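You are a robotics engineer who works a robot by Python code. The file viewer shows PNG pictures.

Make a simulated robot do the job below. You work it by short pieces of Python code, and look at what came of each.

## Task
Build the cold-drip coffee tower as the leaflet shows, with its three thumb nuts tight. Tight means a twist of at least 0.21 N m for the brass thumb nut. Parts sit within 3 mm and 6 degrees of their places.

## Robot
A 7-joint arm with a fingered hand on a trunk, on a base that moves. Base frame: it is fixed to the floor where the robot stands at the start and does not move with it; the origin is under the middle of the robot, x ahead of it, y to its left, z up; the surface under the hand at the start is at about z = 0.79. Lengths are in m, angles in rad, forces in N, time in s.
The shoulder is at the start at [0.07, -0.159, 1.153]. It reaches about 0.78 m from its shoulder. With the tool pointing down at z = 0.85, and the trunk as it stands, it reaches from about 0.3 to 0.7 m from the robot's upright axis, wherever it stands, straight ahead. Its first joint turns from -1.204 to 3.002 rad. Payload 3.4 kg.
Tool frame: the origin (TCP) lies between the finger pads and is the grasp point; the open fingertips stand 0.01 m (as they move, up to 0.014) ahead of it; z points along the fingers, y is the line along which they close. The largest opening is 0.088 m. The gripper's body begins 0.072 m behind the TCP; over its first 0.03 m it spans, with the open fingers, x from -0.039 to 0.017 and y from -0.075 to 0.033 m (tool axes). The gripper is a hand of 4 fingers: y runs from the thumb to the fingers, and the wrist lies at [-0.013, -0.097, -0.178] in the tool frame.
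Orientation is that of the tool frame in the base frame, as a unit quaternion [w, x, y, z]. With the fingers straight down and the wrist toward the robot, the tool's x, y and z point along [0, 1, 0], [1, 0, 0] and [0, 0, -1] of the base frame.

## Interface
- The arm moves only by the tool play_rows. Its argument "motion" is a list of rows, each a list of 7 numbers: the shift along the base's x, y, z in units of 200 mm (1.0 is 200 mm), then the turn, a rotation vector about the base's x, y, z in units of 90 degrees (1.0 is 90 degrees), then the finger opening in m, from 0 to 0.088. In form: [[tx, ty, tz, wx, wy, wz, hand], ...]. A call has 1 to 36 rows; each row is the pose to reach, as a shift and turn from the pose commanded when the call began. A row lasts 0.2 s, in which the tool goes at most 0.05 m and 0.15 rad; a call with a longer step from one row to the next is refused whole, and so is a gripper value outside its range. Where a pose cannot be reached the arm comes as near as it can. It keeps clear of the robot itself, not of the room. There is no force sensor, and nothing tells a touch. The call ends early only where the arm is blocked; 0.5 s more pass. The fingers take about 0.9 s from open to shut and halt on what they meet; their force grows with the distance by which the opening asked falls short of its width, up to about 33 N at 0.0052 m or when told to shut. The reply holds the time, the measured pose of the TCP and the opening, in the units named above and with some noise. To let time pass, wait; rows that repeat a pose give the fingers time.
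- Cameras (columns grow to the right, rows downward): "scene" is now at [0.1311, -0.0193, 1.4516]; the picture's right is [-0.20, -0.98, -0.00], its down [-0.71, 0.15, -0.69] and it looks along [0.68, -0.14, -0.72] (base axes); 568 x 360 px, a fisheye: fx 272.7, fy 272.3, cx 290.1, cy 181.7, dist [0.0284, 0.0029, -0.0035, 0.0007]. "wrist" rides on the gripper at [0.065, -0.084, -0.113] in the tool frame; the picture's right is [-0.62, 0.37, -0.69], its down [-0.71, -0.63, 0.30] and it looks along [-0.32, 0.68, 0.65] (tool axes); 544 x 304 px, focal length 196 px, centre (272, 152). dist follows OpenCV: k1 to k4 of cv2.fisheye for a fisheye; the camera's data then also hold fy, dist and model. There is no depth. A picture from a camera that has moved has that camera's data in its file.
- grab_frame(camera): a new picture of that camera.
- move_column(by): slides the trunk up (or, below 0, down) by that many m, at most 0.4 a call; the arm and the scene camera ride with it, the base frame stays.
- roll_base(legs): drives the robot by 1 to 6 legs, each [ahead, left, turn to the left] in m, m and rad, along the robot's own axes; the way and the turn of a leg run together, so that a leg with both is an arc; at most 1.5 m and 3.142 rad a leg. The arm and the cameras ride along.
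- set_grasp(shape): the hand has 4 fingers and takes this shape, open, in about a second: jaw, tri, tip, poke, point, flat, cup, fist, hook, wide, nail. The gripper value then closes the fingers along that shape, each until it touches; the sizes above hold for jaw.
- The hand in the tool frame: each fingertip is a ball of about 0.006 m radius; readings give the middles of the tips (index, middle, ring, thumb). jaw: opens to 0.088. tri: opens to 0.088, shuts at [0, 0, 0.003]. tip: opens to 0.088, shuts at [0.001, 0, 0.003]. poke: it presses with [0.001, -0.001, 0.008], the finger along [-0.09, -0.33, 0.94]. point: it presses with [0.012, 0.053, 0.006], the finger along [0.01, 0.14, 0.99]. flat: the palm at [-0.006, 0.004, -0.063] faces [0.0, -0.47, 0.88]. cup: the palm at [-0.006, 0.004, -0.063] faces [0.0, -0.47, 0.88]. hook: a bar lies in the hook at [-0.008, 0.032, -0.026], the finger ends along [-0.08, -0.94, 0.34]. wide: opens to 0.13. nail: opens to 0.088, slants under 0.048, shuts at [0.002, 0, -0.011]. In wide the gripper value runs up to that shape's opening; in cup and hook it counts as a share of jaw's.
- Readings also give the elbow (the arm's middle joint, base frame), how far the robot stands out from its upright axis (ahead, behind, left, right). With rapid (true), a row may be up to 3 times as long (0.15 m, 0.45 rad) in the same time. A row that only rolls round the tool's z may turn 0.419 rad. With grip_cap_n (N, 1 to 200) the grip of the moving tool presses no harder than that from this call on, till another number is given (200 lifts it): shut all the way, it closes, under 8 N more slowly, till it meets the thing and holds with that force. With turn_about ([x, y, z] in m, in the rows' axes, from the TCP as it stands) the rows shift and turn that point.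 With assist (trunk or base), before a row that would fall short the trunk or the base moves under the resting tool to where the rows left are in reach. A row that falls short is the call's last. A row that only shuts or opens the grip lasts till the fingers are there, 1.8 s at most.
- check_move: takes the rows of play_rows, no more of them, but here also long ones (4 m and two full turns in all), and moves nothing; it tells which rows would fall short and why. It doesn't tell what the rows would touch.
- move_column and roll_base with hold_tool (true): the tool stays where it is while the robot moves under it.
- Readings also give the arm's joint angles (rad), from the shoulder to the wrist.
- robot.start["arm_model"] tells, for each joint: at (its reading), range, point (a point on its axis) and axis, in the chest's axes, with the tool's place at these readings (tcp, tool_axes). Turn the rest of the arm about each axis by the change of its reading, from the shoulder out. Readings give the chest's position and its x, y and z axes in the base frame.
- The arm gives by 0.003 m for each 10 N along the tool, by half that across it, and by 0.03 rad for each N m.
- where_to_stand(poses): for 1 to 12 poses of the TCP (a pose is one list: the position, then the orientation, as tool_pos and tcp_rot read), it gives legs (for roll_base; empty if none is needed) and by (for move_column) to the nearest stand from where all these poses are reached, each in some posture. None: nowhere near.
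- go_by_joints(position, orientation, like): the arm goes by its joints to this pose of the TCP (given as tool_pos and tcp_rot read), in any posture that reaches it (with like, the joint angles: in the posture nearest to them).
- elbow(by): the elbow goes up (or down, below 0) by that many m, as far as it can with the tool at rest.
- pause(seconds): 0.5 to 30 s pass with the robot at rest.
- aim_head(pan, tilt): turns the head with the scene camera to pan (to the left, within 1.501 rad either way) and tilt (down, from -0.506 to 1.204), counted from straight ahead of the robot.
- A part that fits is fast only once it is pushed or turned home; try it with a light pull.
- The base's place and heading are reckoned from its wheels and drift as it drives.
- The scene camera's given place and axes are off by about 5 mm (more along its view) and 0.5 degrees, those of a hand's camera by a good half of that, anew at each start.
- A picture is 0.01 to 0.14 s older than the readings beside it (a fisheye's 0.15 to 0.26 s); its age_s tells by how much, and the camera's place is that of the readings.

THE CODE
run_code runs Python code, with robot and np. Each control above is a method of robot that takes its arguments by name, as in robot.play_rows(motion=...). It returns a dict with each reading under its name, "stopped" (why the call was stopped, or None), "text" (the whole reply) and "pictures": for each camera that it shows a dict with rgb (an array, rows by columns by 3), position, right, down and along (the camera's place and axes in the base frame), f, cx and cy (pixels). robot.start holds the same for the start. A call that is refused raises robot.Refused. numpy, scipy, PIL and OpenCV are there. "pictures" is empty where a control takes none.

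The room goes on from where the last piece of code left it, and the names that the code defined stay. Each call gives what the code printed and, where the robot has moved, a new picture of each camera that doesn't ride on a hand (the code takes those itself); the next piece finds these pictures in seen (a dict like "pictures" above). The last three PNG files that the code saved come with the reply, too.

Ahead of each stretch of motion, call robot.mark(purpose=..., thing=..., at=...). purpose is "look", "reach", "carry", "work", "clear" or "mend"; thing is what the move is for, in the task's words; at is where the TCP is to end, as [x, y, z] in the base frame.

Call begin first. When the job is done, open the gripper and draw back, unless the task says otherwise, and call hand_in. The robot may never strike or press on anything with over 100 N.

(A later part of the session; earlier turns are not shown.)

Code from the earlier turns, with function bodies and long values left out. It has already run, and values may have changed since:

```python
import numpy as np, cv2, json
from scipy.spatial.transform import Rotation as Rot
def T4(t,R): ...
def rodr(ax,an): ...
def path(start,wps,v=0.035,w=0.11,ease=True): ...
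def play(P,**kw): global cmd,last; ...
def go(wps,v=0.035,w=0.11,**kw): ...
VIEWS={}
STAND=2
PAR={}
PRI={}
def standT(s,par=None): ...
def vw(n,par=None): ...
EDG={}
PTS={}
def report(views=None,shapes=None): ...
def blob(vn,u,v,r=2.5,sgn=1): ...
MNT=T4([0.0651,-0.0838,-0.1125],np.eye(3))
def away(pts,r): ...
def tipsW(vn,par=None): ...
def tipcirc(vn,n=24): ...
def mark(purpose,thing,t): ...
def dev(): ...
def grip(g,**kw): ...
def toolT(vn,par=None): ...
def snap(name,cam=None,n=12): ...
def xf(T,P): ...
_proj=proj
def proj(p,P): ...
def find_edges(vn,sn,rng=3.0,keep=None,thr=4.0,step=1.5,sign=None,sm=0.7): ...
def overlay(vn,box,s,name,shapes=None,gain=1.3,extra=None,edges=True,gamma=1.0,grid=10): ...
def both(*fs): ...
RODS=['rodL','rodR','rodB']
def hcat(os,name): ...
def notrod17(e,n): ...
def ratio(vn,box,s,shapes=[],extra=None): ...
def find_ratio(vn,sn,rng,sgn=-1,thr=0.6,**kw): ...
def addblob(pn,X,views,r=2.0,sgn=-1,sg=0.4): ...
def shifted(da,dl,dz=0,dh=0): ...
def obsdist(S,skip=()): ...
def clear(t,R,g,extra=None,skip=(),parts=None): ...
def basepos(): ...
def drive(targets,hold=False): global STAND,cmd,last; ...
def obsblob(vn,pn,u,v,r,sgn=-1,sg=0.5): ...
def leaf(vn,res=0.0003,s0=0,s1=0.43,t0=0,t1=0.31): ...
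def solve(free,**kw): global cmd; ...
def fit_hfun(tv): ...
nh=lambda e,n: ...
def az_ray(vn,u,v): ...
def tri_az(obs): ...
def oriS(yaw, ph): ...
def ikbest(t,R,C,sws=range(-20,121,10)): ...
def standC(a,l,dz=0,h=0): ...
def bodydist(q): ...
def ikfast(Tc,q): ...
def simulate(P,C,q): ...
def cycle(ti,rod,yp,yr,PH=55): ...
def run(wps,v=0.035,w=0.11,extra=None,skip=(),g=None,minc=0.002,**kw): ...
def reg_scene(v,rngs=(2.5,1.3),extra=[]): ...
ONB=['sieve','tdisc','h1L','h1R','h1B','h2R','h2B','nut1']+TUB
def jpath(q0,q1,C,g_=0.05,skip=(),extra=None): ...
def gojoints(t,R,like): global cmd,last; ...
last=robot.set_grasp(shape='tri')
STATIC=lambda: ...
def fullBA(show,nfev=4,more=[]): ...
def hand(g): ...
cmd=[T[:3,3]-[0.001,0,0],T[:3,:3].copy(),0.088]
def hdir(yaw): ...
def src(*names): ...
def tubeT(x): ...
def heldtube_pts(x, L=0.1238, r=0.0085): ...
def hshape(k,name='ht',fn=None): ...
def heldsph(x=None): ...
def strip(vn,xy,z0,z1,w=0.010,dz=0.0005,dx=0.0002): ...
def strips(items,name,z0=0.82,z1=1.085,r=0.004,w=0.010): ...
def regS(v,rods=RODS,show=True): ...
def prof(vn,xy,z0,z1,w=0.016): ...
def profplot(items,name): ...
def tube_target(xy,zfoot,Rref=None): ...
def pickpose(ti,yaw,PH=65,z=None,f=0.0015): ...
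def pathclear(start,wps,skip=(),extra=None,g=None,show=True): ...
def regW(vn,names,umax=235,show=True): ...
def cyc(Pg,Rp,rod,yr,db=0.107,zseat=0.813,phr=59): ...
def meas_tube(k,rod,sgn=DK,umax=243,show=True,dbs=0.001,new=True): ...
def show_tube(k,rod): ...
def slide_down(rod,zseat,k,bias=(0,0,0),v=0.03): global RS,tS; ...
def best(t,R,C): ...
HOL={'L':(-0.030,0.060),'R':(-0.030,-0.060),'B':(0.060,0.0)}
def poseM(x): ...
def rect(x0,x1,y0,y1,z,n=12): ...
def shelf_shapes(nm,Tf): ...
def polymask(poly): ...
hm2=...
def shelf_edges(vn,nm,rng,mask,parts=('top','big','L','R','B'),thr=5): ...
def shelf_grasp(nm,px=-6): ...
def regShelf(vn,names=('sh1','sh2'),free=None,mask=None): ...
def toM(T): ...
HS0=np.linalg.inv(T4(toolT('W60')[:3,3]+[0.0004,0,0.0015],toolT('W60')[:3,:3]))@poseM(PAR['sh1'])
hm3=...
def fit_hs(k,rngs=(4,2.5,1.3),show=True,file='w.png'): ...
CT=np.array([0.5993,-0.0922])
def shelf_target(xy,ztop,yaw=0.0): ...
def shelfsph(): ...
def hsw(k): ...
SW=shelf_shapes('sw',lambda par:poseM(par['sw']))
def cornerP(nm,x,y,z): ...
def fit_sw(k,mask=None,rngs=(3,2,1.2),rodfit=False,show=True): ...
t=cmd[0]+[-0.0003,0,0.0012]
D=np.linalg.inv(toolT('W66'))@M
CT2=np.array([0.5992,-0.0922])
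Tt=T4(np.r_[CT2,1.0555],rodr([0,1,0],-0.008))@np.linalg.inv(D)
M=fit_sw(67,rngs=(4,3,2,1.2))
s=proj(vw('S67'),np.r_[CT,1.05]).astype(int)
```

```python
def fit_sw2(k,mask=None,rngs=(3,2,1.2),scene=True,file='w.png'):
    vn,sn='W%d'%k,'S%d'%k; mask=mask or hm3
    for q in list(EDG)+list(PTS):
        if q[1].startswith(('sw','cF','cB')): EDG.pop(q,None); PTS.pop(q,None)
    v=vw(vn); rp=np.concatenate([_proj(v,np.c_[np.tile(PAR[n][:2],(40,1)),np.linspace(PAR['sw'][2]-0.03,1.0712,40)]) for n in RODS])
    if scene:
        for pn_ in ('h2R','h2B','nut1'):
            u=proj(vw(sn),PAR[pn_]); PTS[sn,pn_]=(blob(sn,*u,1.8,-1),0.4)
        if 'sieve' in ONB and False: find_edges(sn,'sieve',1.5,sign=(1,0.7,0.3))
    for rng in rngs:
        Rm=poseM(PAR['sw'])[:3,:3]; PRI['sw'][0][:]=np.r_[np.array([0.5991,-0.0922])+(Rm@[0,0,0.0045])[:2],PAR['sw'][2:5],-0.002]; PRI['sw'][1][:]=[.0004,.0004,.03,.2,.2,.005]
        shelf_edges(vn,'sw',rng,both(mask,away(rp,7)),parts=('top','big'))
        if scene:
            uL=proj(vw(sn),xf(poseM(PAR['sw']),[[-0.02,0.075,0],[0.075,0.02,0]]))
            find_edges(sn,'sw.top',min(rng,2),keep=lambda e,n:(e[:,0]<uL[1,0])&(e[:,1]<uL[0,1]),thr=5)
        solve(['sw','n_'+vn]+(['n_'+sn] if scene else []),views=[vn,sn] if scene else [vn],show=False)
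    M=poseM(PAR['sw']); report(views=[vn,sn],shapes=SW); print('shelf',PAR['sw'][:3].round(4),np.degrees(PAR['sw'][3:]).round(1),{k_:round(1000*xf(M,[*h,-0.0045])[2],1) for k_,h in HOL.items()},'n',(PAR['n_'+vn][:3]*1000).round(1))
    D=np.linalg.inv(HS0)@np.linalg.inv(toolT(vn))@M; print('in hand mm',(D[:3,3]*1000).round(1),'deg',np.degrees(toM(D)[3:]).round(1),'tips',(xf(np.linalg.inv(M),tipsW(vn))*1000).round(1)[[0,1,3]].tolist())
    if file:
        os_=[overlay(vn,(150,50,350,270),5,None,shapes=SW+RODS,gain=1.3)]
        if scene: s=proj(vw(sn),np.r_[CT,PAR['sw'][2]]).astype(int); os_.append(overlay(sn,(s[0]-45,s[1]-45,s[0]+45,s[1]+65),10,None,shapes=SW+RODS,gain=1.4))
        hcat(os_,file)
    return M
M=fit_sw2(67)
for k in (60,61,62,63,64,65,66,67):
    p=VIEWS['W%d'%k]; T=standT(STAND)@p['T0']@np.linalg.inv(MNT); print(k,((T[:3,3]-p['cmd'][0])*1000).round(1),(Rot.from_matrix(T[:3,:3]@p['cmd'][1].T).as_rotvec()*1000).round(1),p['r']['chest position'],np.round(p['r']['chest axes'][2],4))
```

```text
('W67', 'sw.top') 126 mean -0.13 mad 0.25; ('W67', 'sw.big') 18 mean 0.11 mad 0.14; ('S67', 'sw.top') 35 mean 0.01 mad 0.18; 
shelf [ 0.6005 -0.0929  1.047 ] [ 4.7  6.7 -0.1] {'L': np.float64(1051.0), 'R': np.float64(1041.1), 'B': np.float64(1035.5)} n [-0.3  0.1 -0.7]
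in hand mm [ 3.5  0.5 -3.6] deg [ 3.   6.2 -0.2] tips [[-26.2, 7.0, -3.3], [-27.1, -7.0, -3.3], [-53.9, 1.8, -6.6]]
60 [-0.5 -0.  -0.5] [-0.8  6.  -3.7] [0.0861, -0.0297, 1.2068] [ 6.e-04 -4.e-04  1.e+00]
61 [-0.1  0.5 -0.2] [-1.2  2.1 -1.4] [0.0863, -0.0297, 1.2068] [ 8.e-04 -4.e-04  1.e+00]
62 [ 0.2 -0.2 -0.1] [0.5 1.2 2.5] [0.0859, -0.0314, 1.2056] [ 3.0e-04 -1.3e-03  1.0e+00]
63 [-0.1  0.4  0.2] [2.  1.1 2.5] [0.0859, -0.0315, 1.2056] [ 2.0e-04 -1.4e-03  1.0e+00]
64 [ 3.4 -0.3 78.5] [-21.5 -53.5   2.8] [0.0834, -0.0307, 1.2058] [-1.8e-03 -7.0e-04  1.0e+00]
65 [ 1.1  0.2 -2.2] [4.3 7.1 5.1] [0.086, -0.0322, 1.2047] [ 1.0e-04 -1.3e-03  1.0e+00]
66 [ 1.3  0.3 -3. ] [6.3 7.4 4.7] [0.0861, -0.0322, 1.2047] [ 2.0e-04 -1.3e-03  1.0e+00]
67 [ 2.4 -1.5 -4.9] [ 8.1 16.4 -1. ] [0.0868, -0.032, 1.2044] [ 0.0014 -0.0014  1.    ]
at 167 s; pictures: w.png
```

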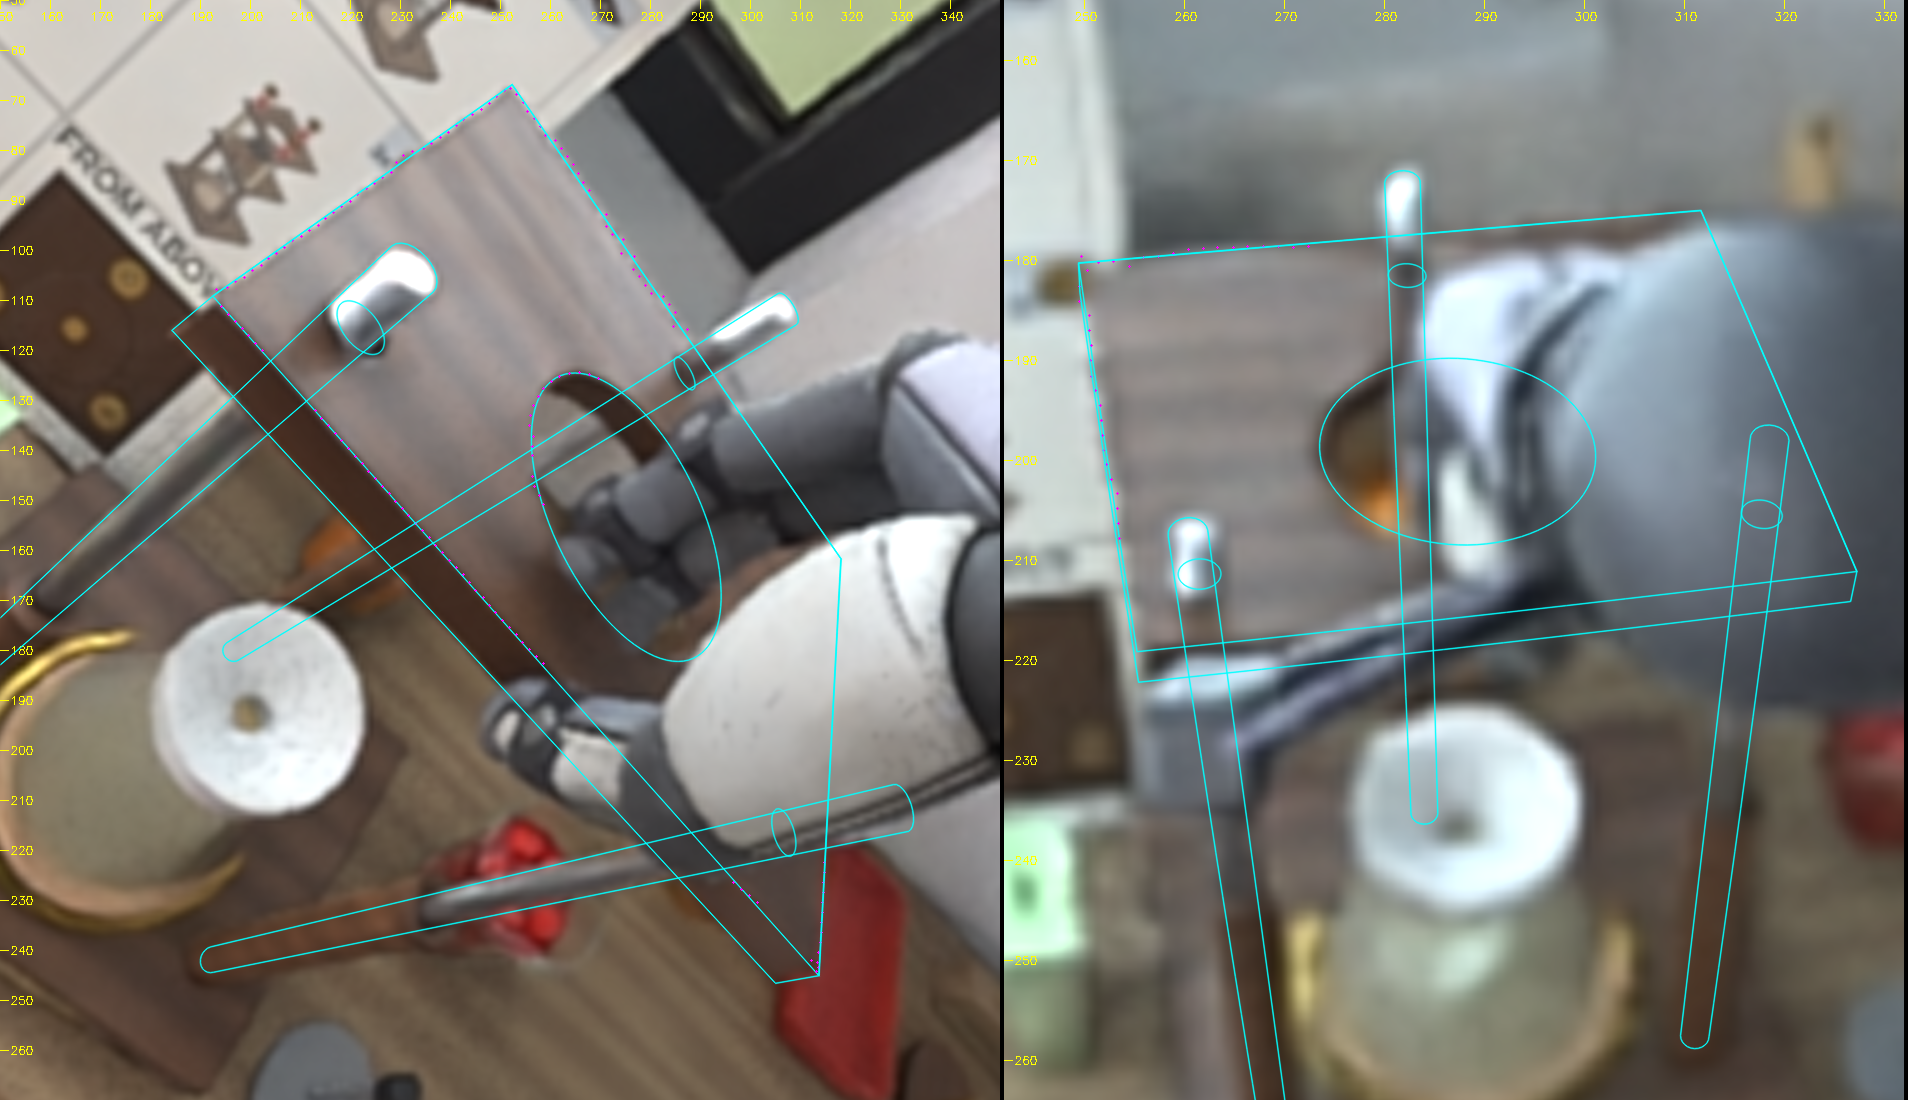

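```python
cmd[0]=cmd[0]+[0.0012,0.0002,-0.0024]; cmd[1]=Rot.from_rotvec([0.005,0.007,0.005]).as_matrix()@cmd[1]
def lean(): return np.round(np.array(last['chest axes'][2][:2])*1000,1)
Ta=toolT('W67'); piv=xf(M,[-0.04,0,-0.0045])
dR=Rot.from_rotvec(np.radians([-5.5,-2.5,0])).as_matrix()
tA=piv+dR@(Ta[:3,3]-piv)+[0.0003,0.0008,-0.006]; print(tA-cmd[0],lean())
go([(tA,dR@cmd[1],0.0)],v=0.003,w=0.03,grip_cap_n=30); dev(); print(last['fingertips'],lean())
snap('W68'); snap('S68')
overlay('W68',(130,50,370,270),6,'w.png',shapes=SW+RODS,gain=1.3);
```

```text
[ 0.00066694 -0.00042414 -0.00853712] [ 1.4 -1.4]
t 168.1 pos [ 0.5574 -0.0914  1.0433] err mm [-0.1  0.4  0.6] mrad [ 2. -3.  1.] open 0.017 stopped None
  actual [ 0.5575 -0.0921  1.0425] dev mm [ 0.  -0.3 -0.1] mrad [ 2.8 -2.8 -0.6]
[[0.0062, 0.015, 0.0031], [-0.0137, 0.0145, 0.0023], [-0.0212, -0.0043, -0.0559], [-0.0005, -0.012, 0.0011]] [ 0.5 -0.9]
at 168 s; pictures: scene, w.png
```

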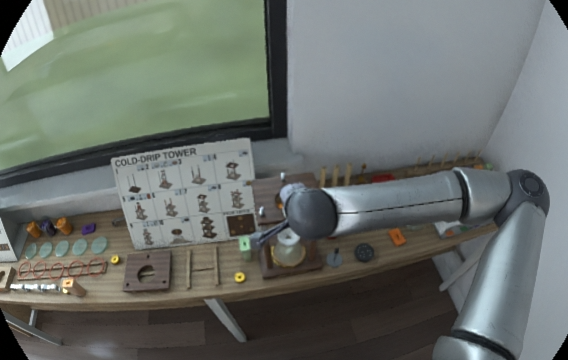

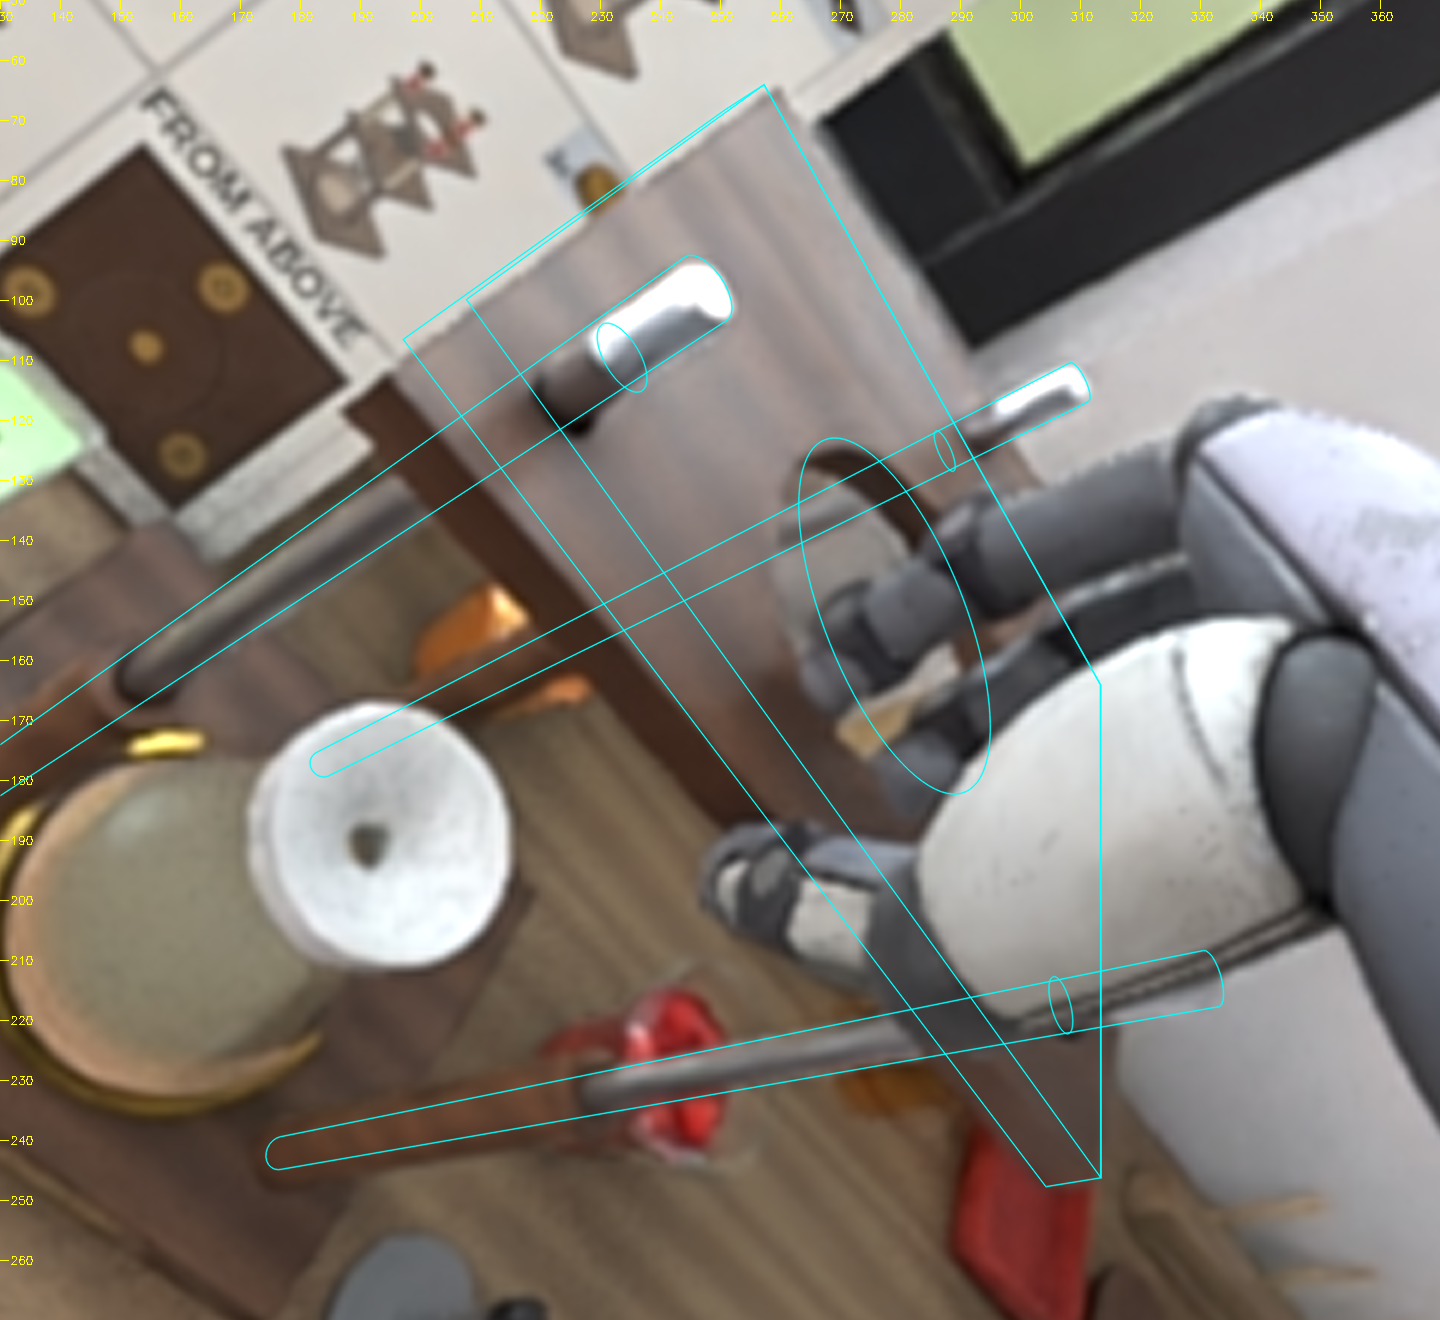

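```python
PAR['sw'][:]=[0.5993,-0.0922,1.0435,0,np.radians(2),0]; M=fit_sw2(68,rngs=(4,3,2,1.2))
```

```text
('W68', 'sw.top') 124 mean -0.09 mad 0.14; ('W68', 'sw.big') 16 mean 0.03 mad 0.28; ('S68', 'sw.top') 37 mean -0.05 mad 0.18; 
shelf [ 0.5996 -0.0933  1.0463] [-0.2 -1.  -0.2] {'L': np.float64(1041.1), 'R': np.float64(1041.4), 'B': np.float64(1042.8)} n [-0.3 -0.2 -0.6]
in hand mm [ 2.8 -1.6 -0.7] deg [ 3.6  1.6 -0.7] tips [[-27.3, 7.9, -4.5], [-27.7, -11.9, -2.5], [-54.3, 0.9, -5.5]]
at 168 s; pictures: w.png
```

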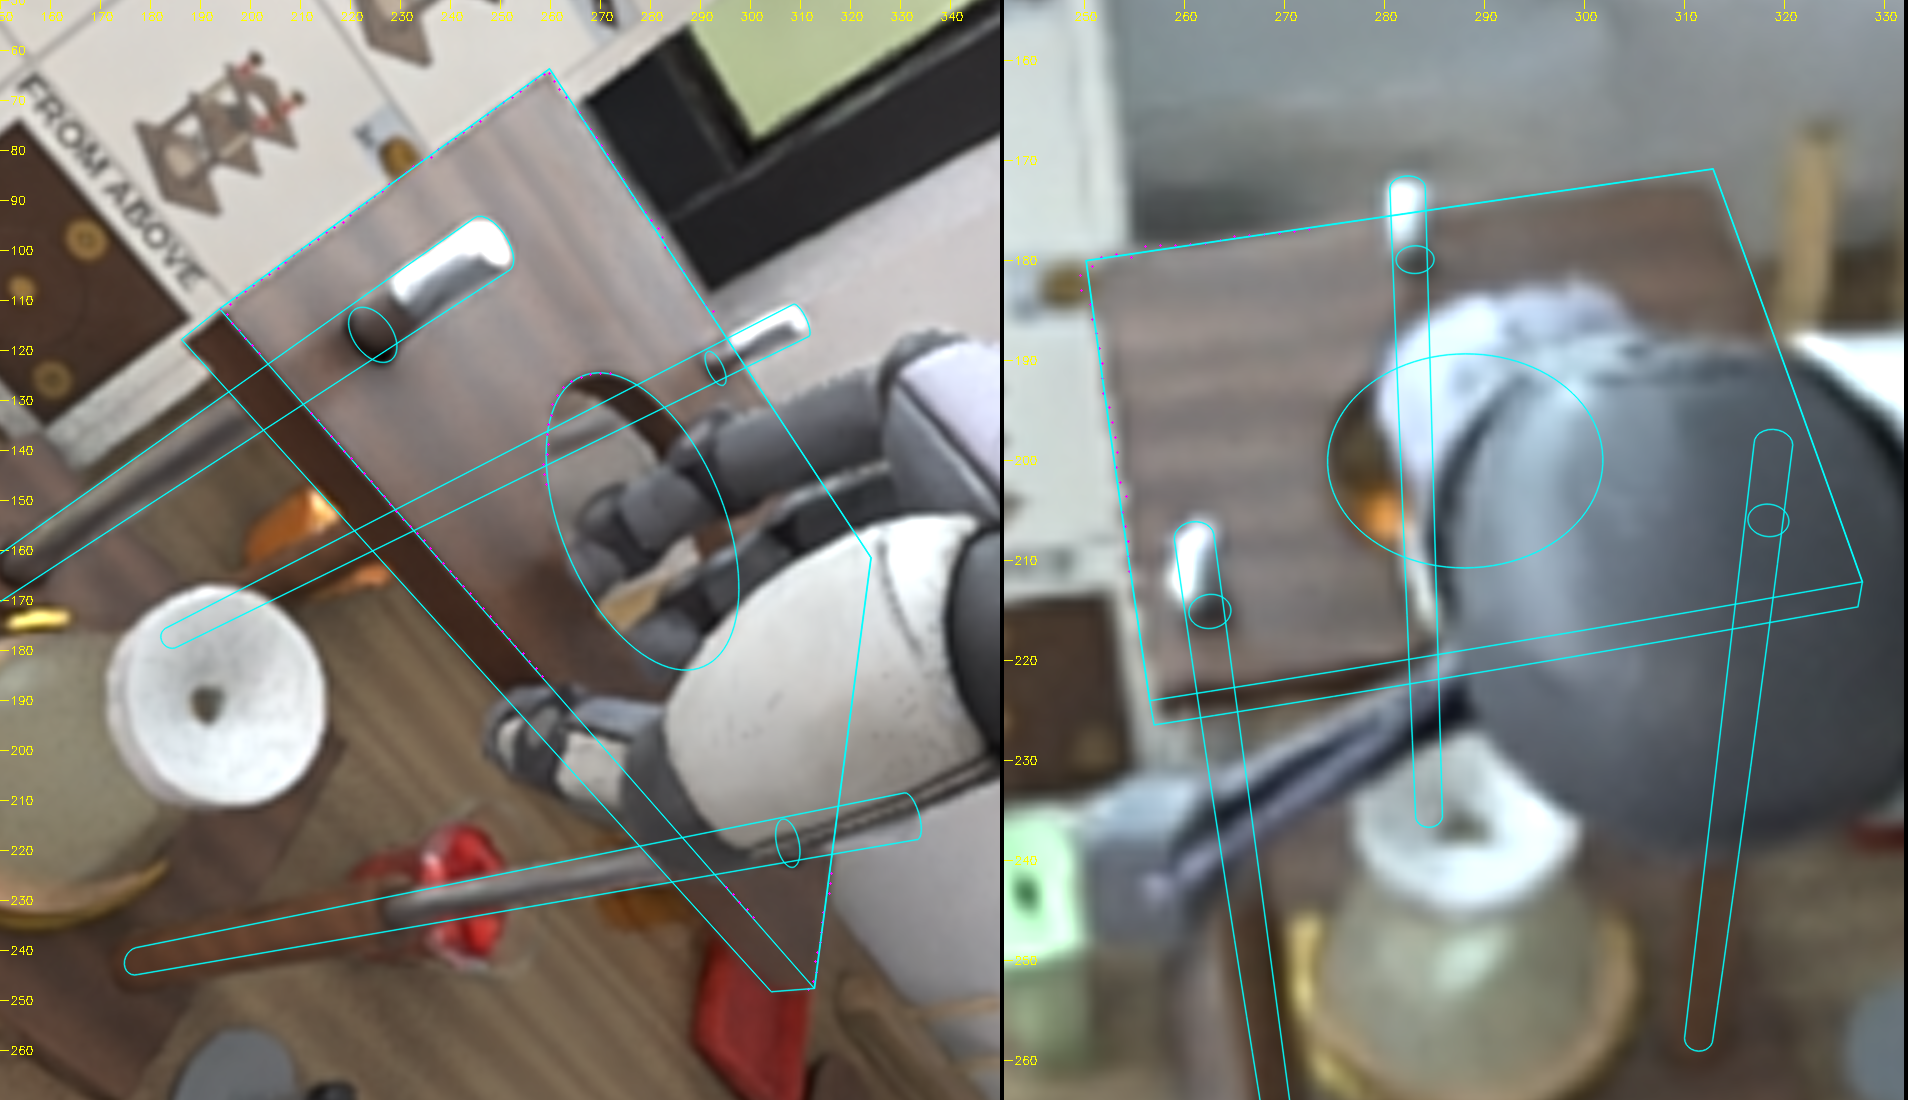

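```python
mark('carry','shelf',[0.5575,-0.092,0.94])
def step_down(k,dz,lat=(0,0),rot=(0,0),v=0.005,scene=False):
    global M
    D=np.linalg.inv(toolT('W%d'%(k-1)))@poseM(PAR['sw'])
    piv=xf(poseM(PAR['sw']),[-0.04,0,-0.0045]); dR=Rot.from_rotvec(np.radians([rot[0],rot[1],0])).as_matrix()
    go([(piv+dR@(cmd[0]-piv)+[lat[0],lat[1],-dz],dR@cmd[1],0.0)],v=v); dev(); print(last['fingertips'],'lean',lean())
    snap('W%d'%k); snap('S%d'%k); PAR['sw'][:]=toM(toolT('W%d'%k)@D); M=fit_sw2(k,rngs=(4,3,2,1.2),scene=scene)
step_down(69,0.015,rot=(0,0.7))
```

```text
t 169.2 pos [ 0.5575 -0.091   1.0285] err mm [-0.1  0.9  0.8] mrad [-2. -7. -1.] open 0.0167 stopped None
  actual [ 0.5574 -0.0919  1.0282] dev mm [-0.1 -0.   0.5] mrad [-1.8 -6.4 -0.6]
[[0.0062, 0.015, 0.0031], [-0.0104, 0.0151, 0.0023], [-0.0212, -0.0043, -0.0559], [-0.0005, -0.012, 0.0011]] lean [ 0.6 -0.9]
('W69', 'sw.top') 130 mean -0.08 mad 0.21; ('W69', 'sw.big') 16 mean 0.07 mad 0.12; 
shelf [ 0.5997 -0.0925  1.0312] [-0.2 -0.5 -0.2] {'L': np.float64(1026.2), 'R': np.float64(1026.6), 'B': np.float64(1027.2)} n [-0.4  0.1 -0.6]
in hand mm [ 3.3 -0.8 -0.9] deg [ 3.9  1.6 -0.6] tips [[-27.7, 7.2, -4.3], [-27.6, -9.3, -2.4], [-54.7, 0.2, -5.3]]
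at 169 s; pictures: scene, w.png
```

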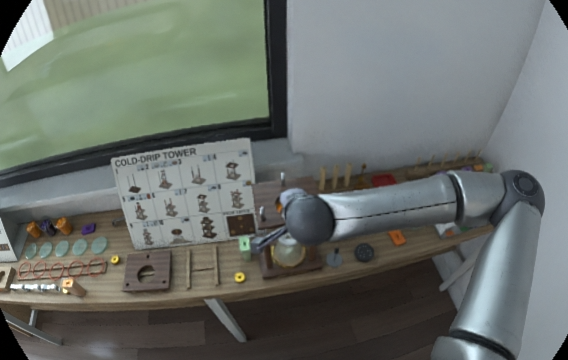

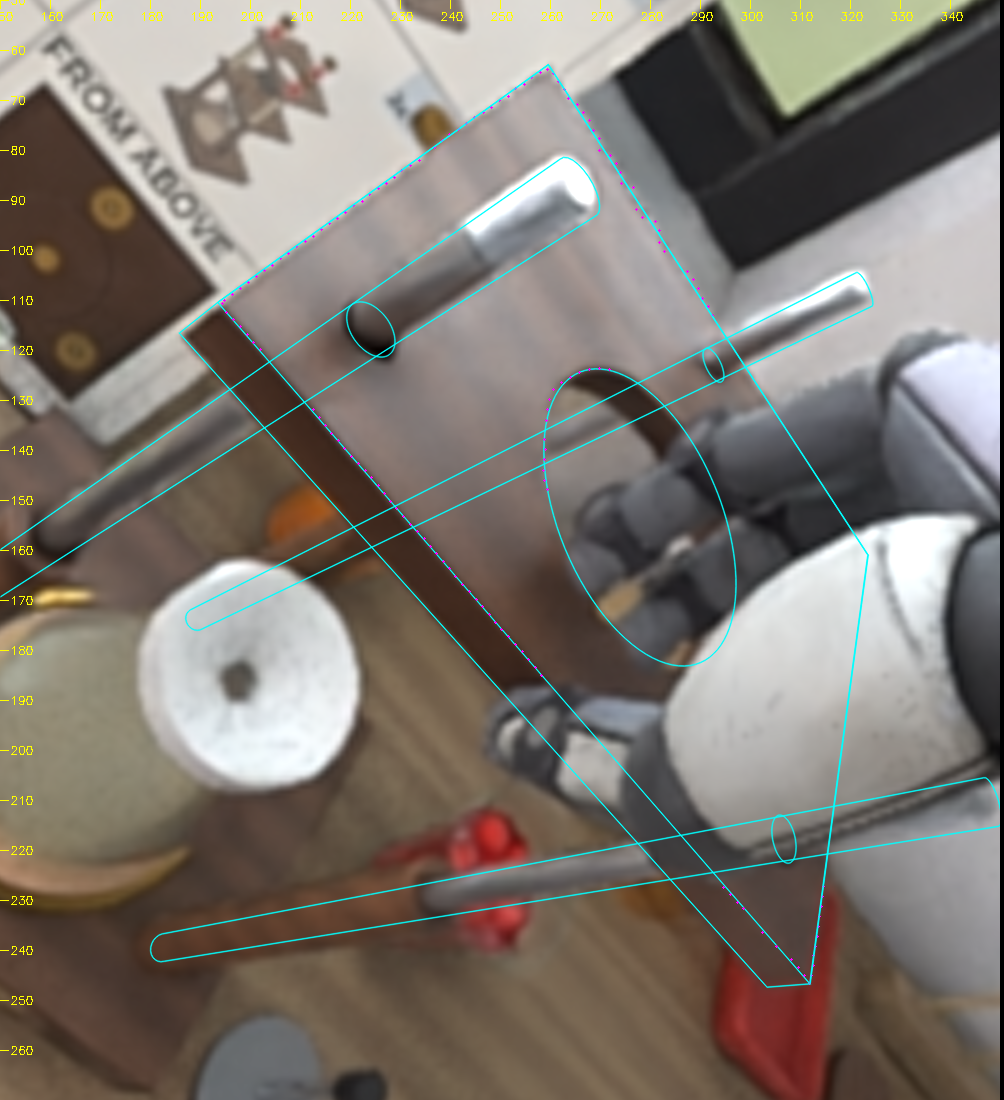

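```python
k=70
while PAR['sw'][2]>0.9445:
    dz=min(0.023,PAR['sw'][2]-0.9428); z0=PAR['sw'][2]
    step_down(k,dz,v=0.007); k+=1
    if np.degrees(np.hypot(*PAR['sw'][3:5]))>2 or abs(z0-dz-PAR['sw'][2])>0.003: print('check'); break
print(k)
```

```text
t 170.6 pos [ 0.5582 -0.0919  1.0055] err mm [ 0.7 -0.1  0.8] mrad [-1. -3. -3.] open 0.0168 stopped None
  actual [ 0.5579 -0.092   1.0048] dev mm [ 0.4 -0.2  0.1] mrad [ 0.1 -2.  -1.9]
[[0.0062, 0.015, 0.0031], [-0.0104, 0.0151, 0.0023], [-0.0212, -0.0043, -0.0559], [-0.0005, -0.012, 0.0011]] lean [ 0.6 -0.9]
('W70', 'sw.top') 126 mean -0.09 mad 0.20; ('W70', 'sw.big') 14 mean 0.00 mad 0.13; 
shelf [ 0.5995 -0.0929  1.0083] [ 2.8  0.1 -0.1] {'L': np.float64(1006.8), 'R': np.float64(1000.9), 'B': np.float64(1003.8)} n [-0.4 -0.1 -0.5]
in hand mm [ 2.4 -1.3 -0.2] deg [ 6.8  1.9 -0.5] tips [[-26.8, 7.4, -5.5], [-26.7, -9.0, -2.8], [-53.8, 0.4, -6.3]]
check
71
at 171 s; pictures: scene, w.png
```

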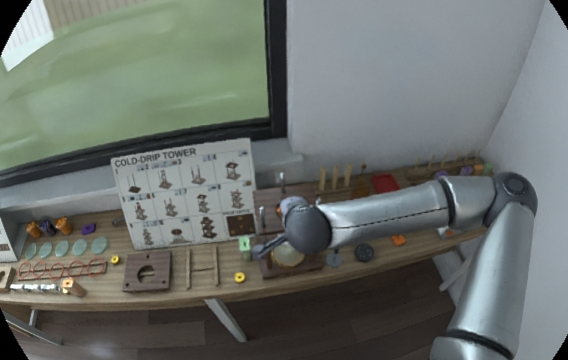

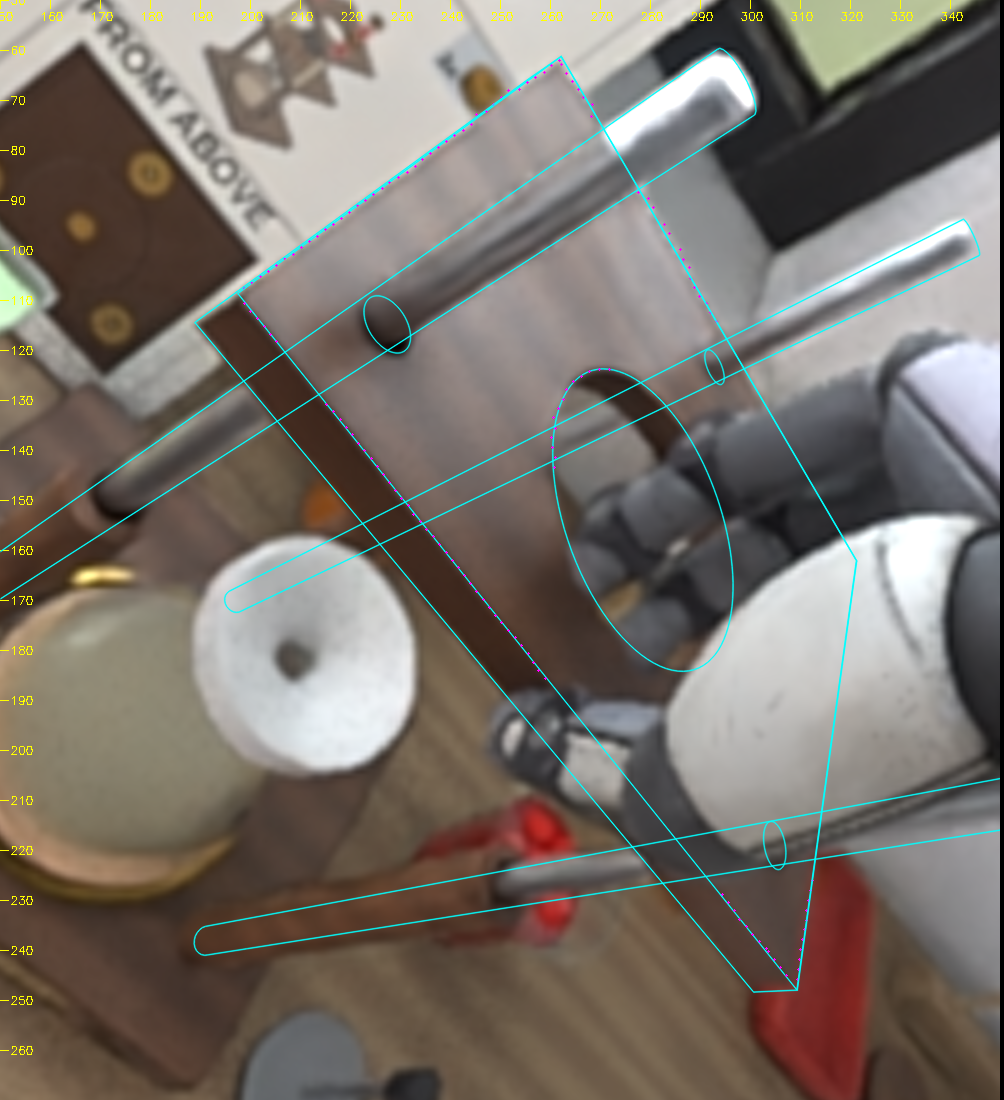

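```python
step_down(71,0.015,lat=(-0.0002,0.0008),rot=(-2.0,0),v=0.005)
```

```text
t 172.2 pos [ 0.5581 -0.0901  0.9929] err mm [0.8 0.9 3.2] mrad [ 1.  3. -4.] open 0.0176 stopped None
  actual [ 0.5579 -0.0906  0.9911] dev mm [0.6 0.4 1.4] mrad [ 2.   2.8 -3.5]
[[0.0025, 0.0153, 0.003], [-0.0104, 0.0151, 0.0023], [-0.0212, -0.0043, -0.0559], [-0.0021, -0.0117, 0.001]] lean [ 0.7 -0.4]
('W71', 'sw.top') 120 mean 0.05 mad 0.17; ('W71', 'sw.big') 13 mean -0.16 mad 0.22; 
shelf [ 0.5989 -0.0925  0.9965] [ 5.8  0.1 -0.3] {'L': np.float64(998.1), 'R': np.float64(986.0), 'B': np.float64(991.9)} n [0.1 0.  0.2]
in hand mm [ 1.2 -1.7  1.7] deg [11.6  1.7 -0.7] tips [[-25.3, 3.3, -7.0], [-25.5, -9.2, -3.8], [-52.3, -1.7, -7.5]]
at 172 s; pictures: scene, w.png
```

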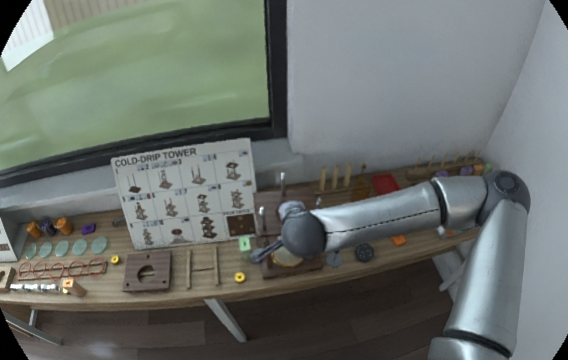

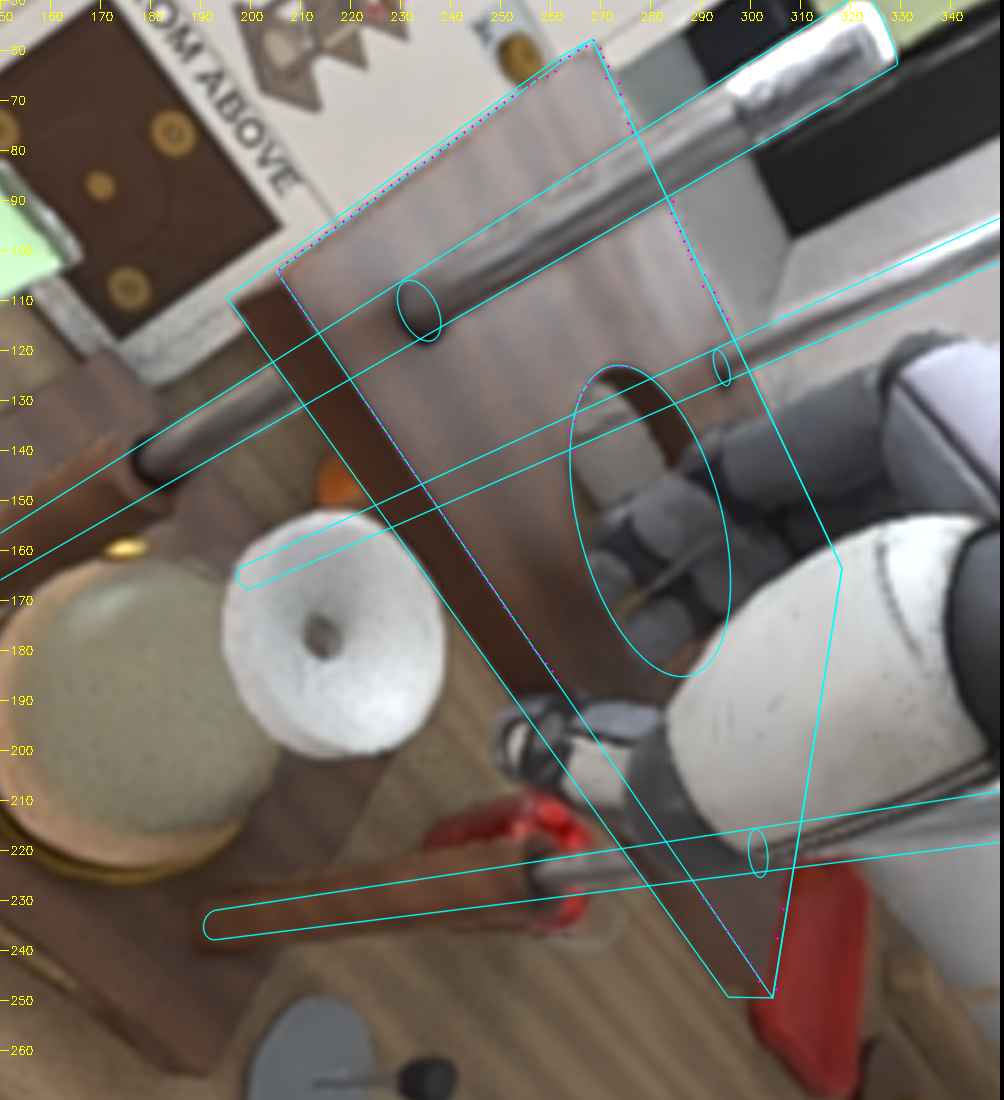

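```python
mark('mend','shelf',cmd[0]+[0,0,0.007])
step_down(72,-0.0075,lat=(0.0003,0.0),rot=(-3.0,0),v=0.003)
hcat([overlay('W%d'%k,(210,95,260,135),12,None,shapes=[],gain=1.5) for k in(68,70,72)],'h.png')
```

```text
t 173.5 pos [ 0.5575 -0.0914  0.9964] err mm [-0.1 -0.2 -0.7] mrad [-2.  0. -9.] open 0.0168 stopped None
  actual [ 0.5579 -0.0919  0.9966] dev mm [ 0.2 -0.8 -0.5] mrad [-1.8  0.5 -9. ]
[[0.008, 0.0136, 0.0026], [-0.0104, 0.0151, 0.0023], [-0.0212, -0.0043, -0.0559], [-0.003, -0.0129, 0.0012]] lean [ 0.7 -1.4]
('W72', 'sw.top') 126 mean -0.05 mad 0.12; ('W72', 'sw.big') 15 mean -0.04 mad 0.15; 
shelf [ 0.5994 -0.0924  1.0007] [-0.3 -0.  -0. ] {'L': np.float64(995.9), 'R': np.float64(996.5), 'B': np.float64(996.2)} n [-0.2 -0.  -0.3]
in hand mm [ 2.2 -0.5  0.4] deg [ 8.8  1.7 -0.1] tips [[-27.9, 8.4, -6.1], [-26.6, -9.7, -2.8], [-54.4, -2.7, -6.4]]
at 174 s; pictures: scene, w.png, h.png
```

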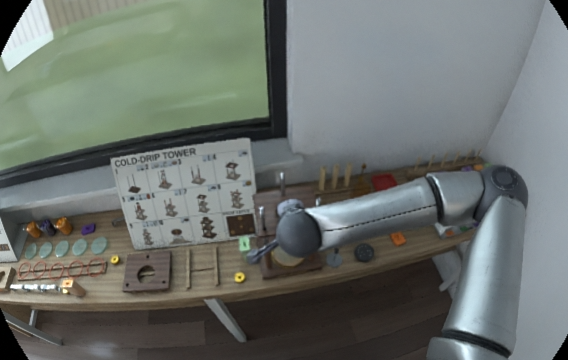

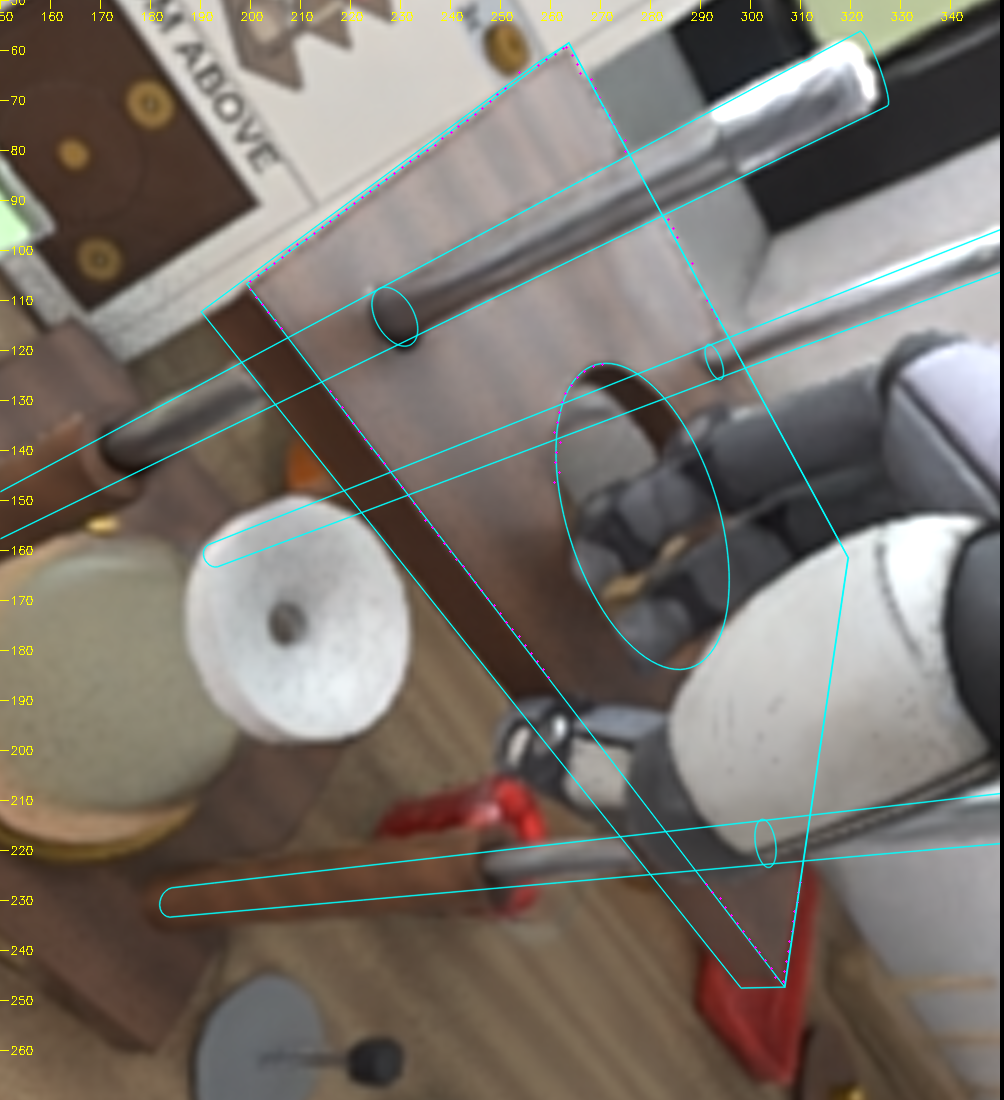

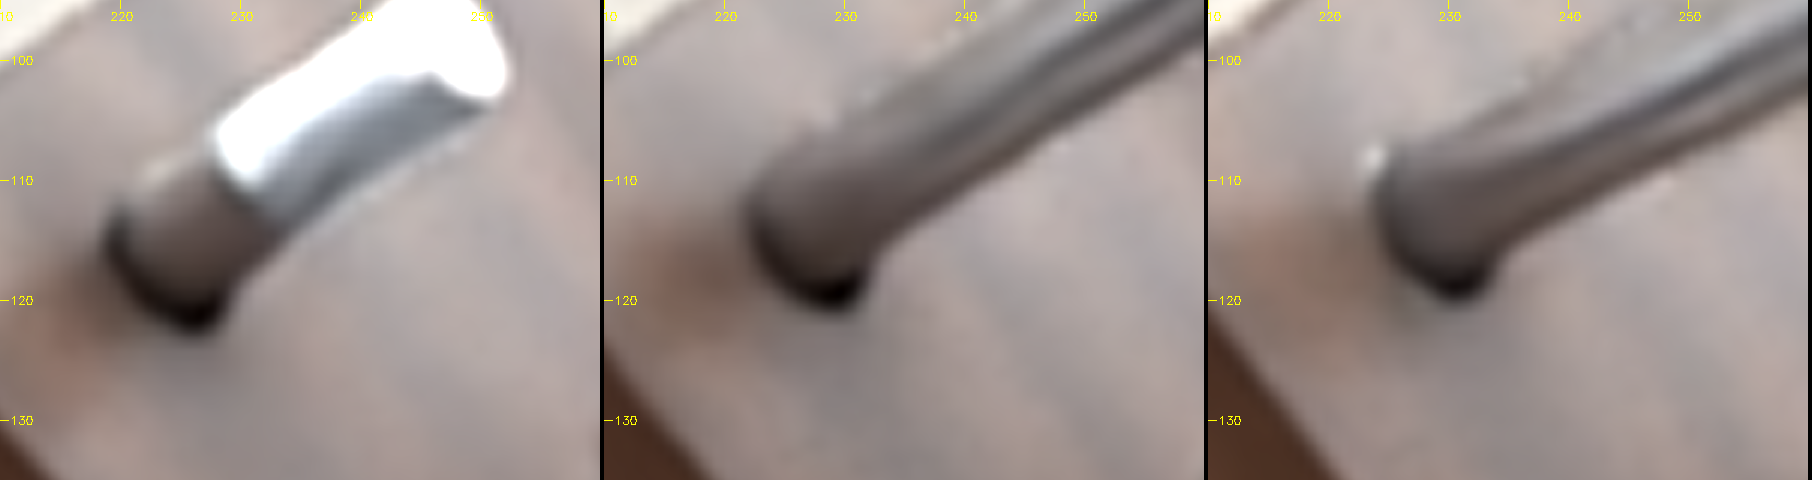

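```python
mark('carry','shelf',[0.5575,-0.091,0.94])
def step_down(k,dz,lat=(0,0),rot=(0,0),v=0.005,scene=False):
    global M
    D=np.linalg.inv(toolT('W%d'%(k-1)))@poseM(PAR['sw'])
    piv=xf(poseM(PAR['sw']),[-0.04,0,-0.0045]); dR=Rot.from_rotvec(np.radians([rot[0],rot[1],0])).as_matrix()
    t1=piv+dR@(cmd[0]-piv)+[lat[0],lat[1],0]; w=(t1,dR@cmd[1],0.0); pre=[w] if np.hypot(*lat)>0 or np.hypot(*rot)>0 else []
    play(pre+path(w,[(t1-[0,0,dz],w[1],0.0)],v,0.05)); dev(); print(last['fingertips'],'lean',lean())
    snap('W%d'%k); snap('S%d'%k); PAR['sw'][:]=toM(toolT('W%d'%k)@D); M=fit_sw2(k,rngs=(4,3,2,1.2),scene=scene)
step_down(73,0.016,lat=(0,0.0012))
hcat([overlay('W%d'%k,(210,95,260,135),12,None,shapes=[],gain=1.5) for k in(72,73)],'h.png')
```

```text
t 175.3 pos [ 0.5583 -0.0902  0.9812] err mm [ 0.7 -0.2  0.1] mrad [-1. -2. -5.] open 0.0171 stopped None
  actual [ 0.5587 -0.0906  0.9807] dev mm [ 1.1 -0.7 -0.4] mrad [-2.3 -0.8 -5.1]
[[0.0039, 0.0138, 0.0025], [-0.0109, 0.0142, 0.0018], [-0.0212, -0.0043, -0.0559], [-0.003, -0.0129, 0.0012]] lean [ 0.7 -1.3]
('W73', 'sw.top') 75 mean -0.06 mad 0.18; ('W73', 'sw.big') 2 [-0.8  0.4]; 
shelf [ 0.5993 -0.0926  0.986 ] [-0.2  2.7 -0.5] {'L': np.float64(982.6), 'R': np.float64(983.2), 'B': np.float64(978.7)} n [-0.2 -0.3 -0.1]
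in hand mm [ 0.9 -2.6  1.3] deg [ 8.9  4.5 -0.6] tips [[-26.2, 6.0, -7.8], [-25.9, -8.5, -4.8], [-52.7, -1.4, -10.1]]
at 175 s; pictures: scene, w.png, h.png
```

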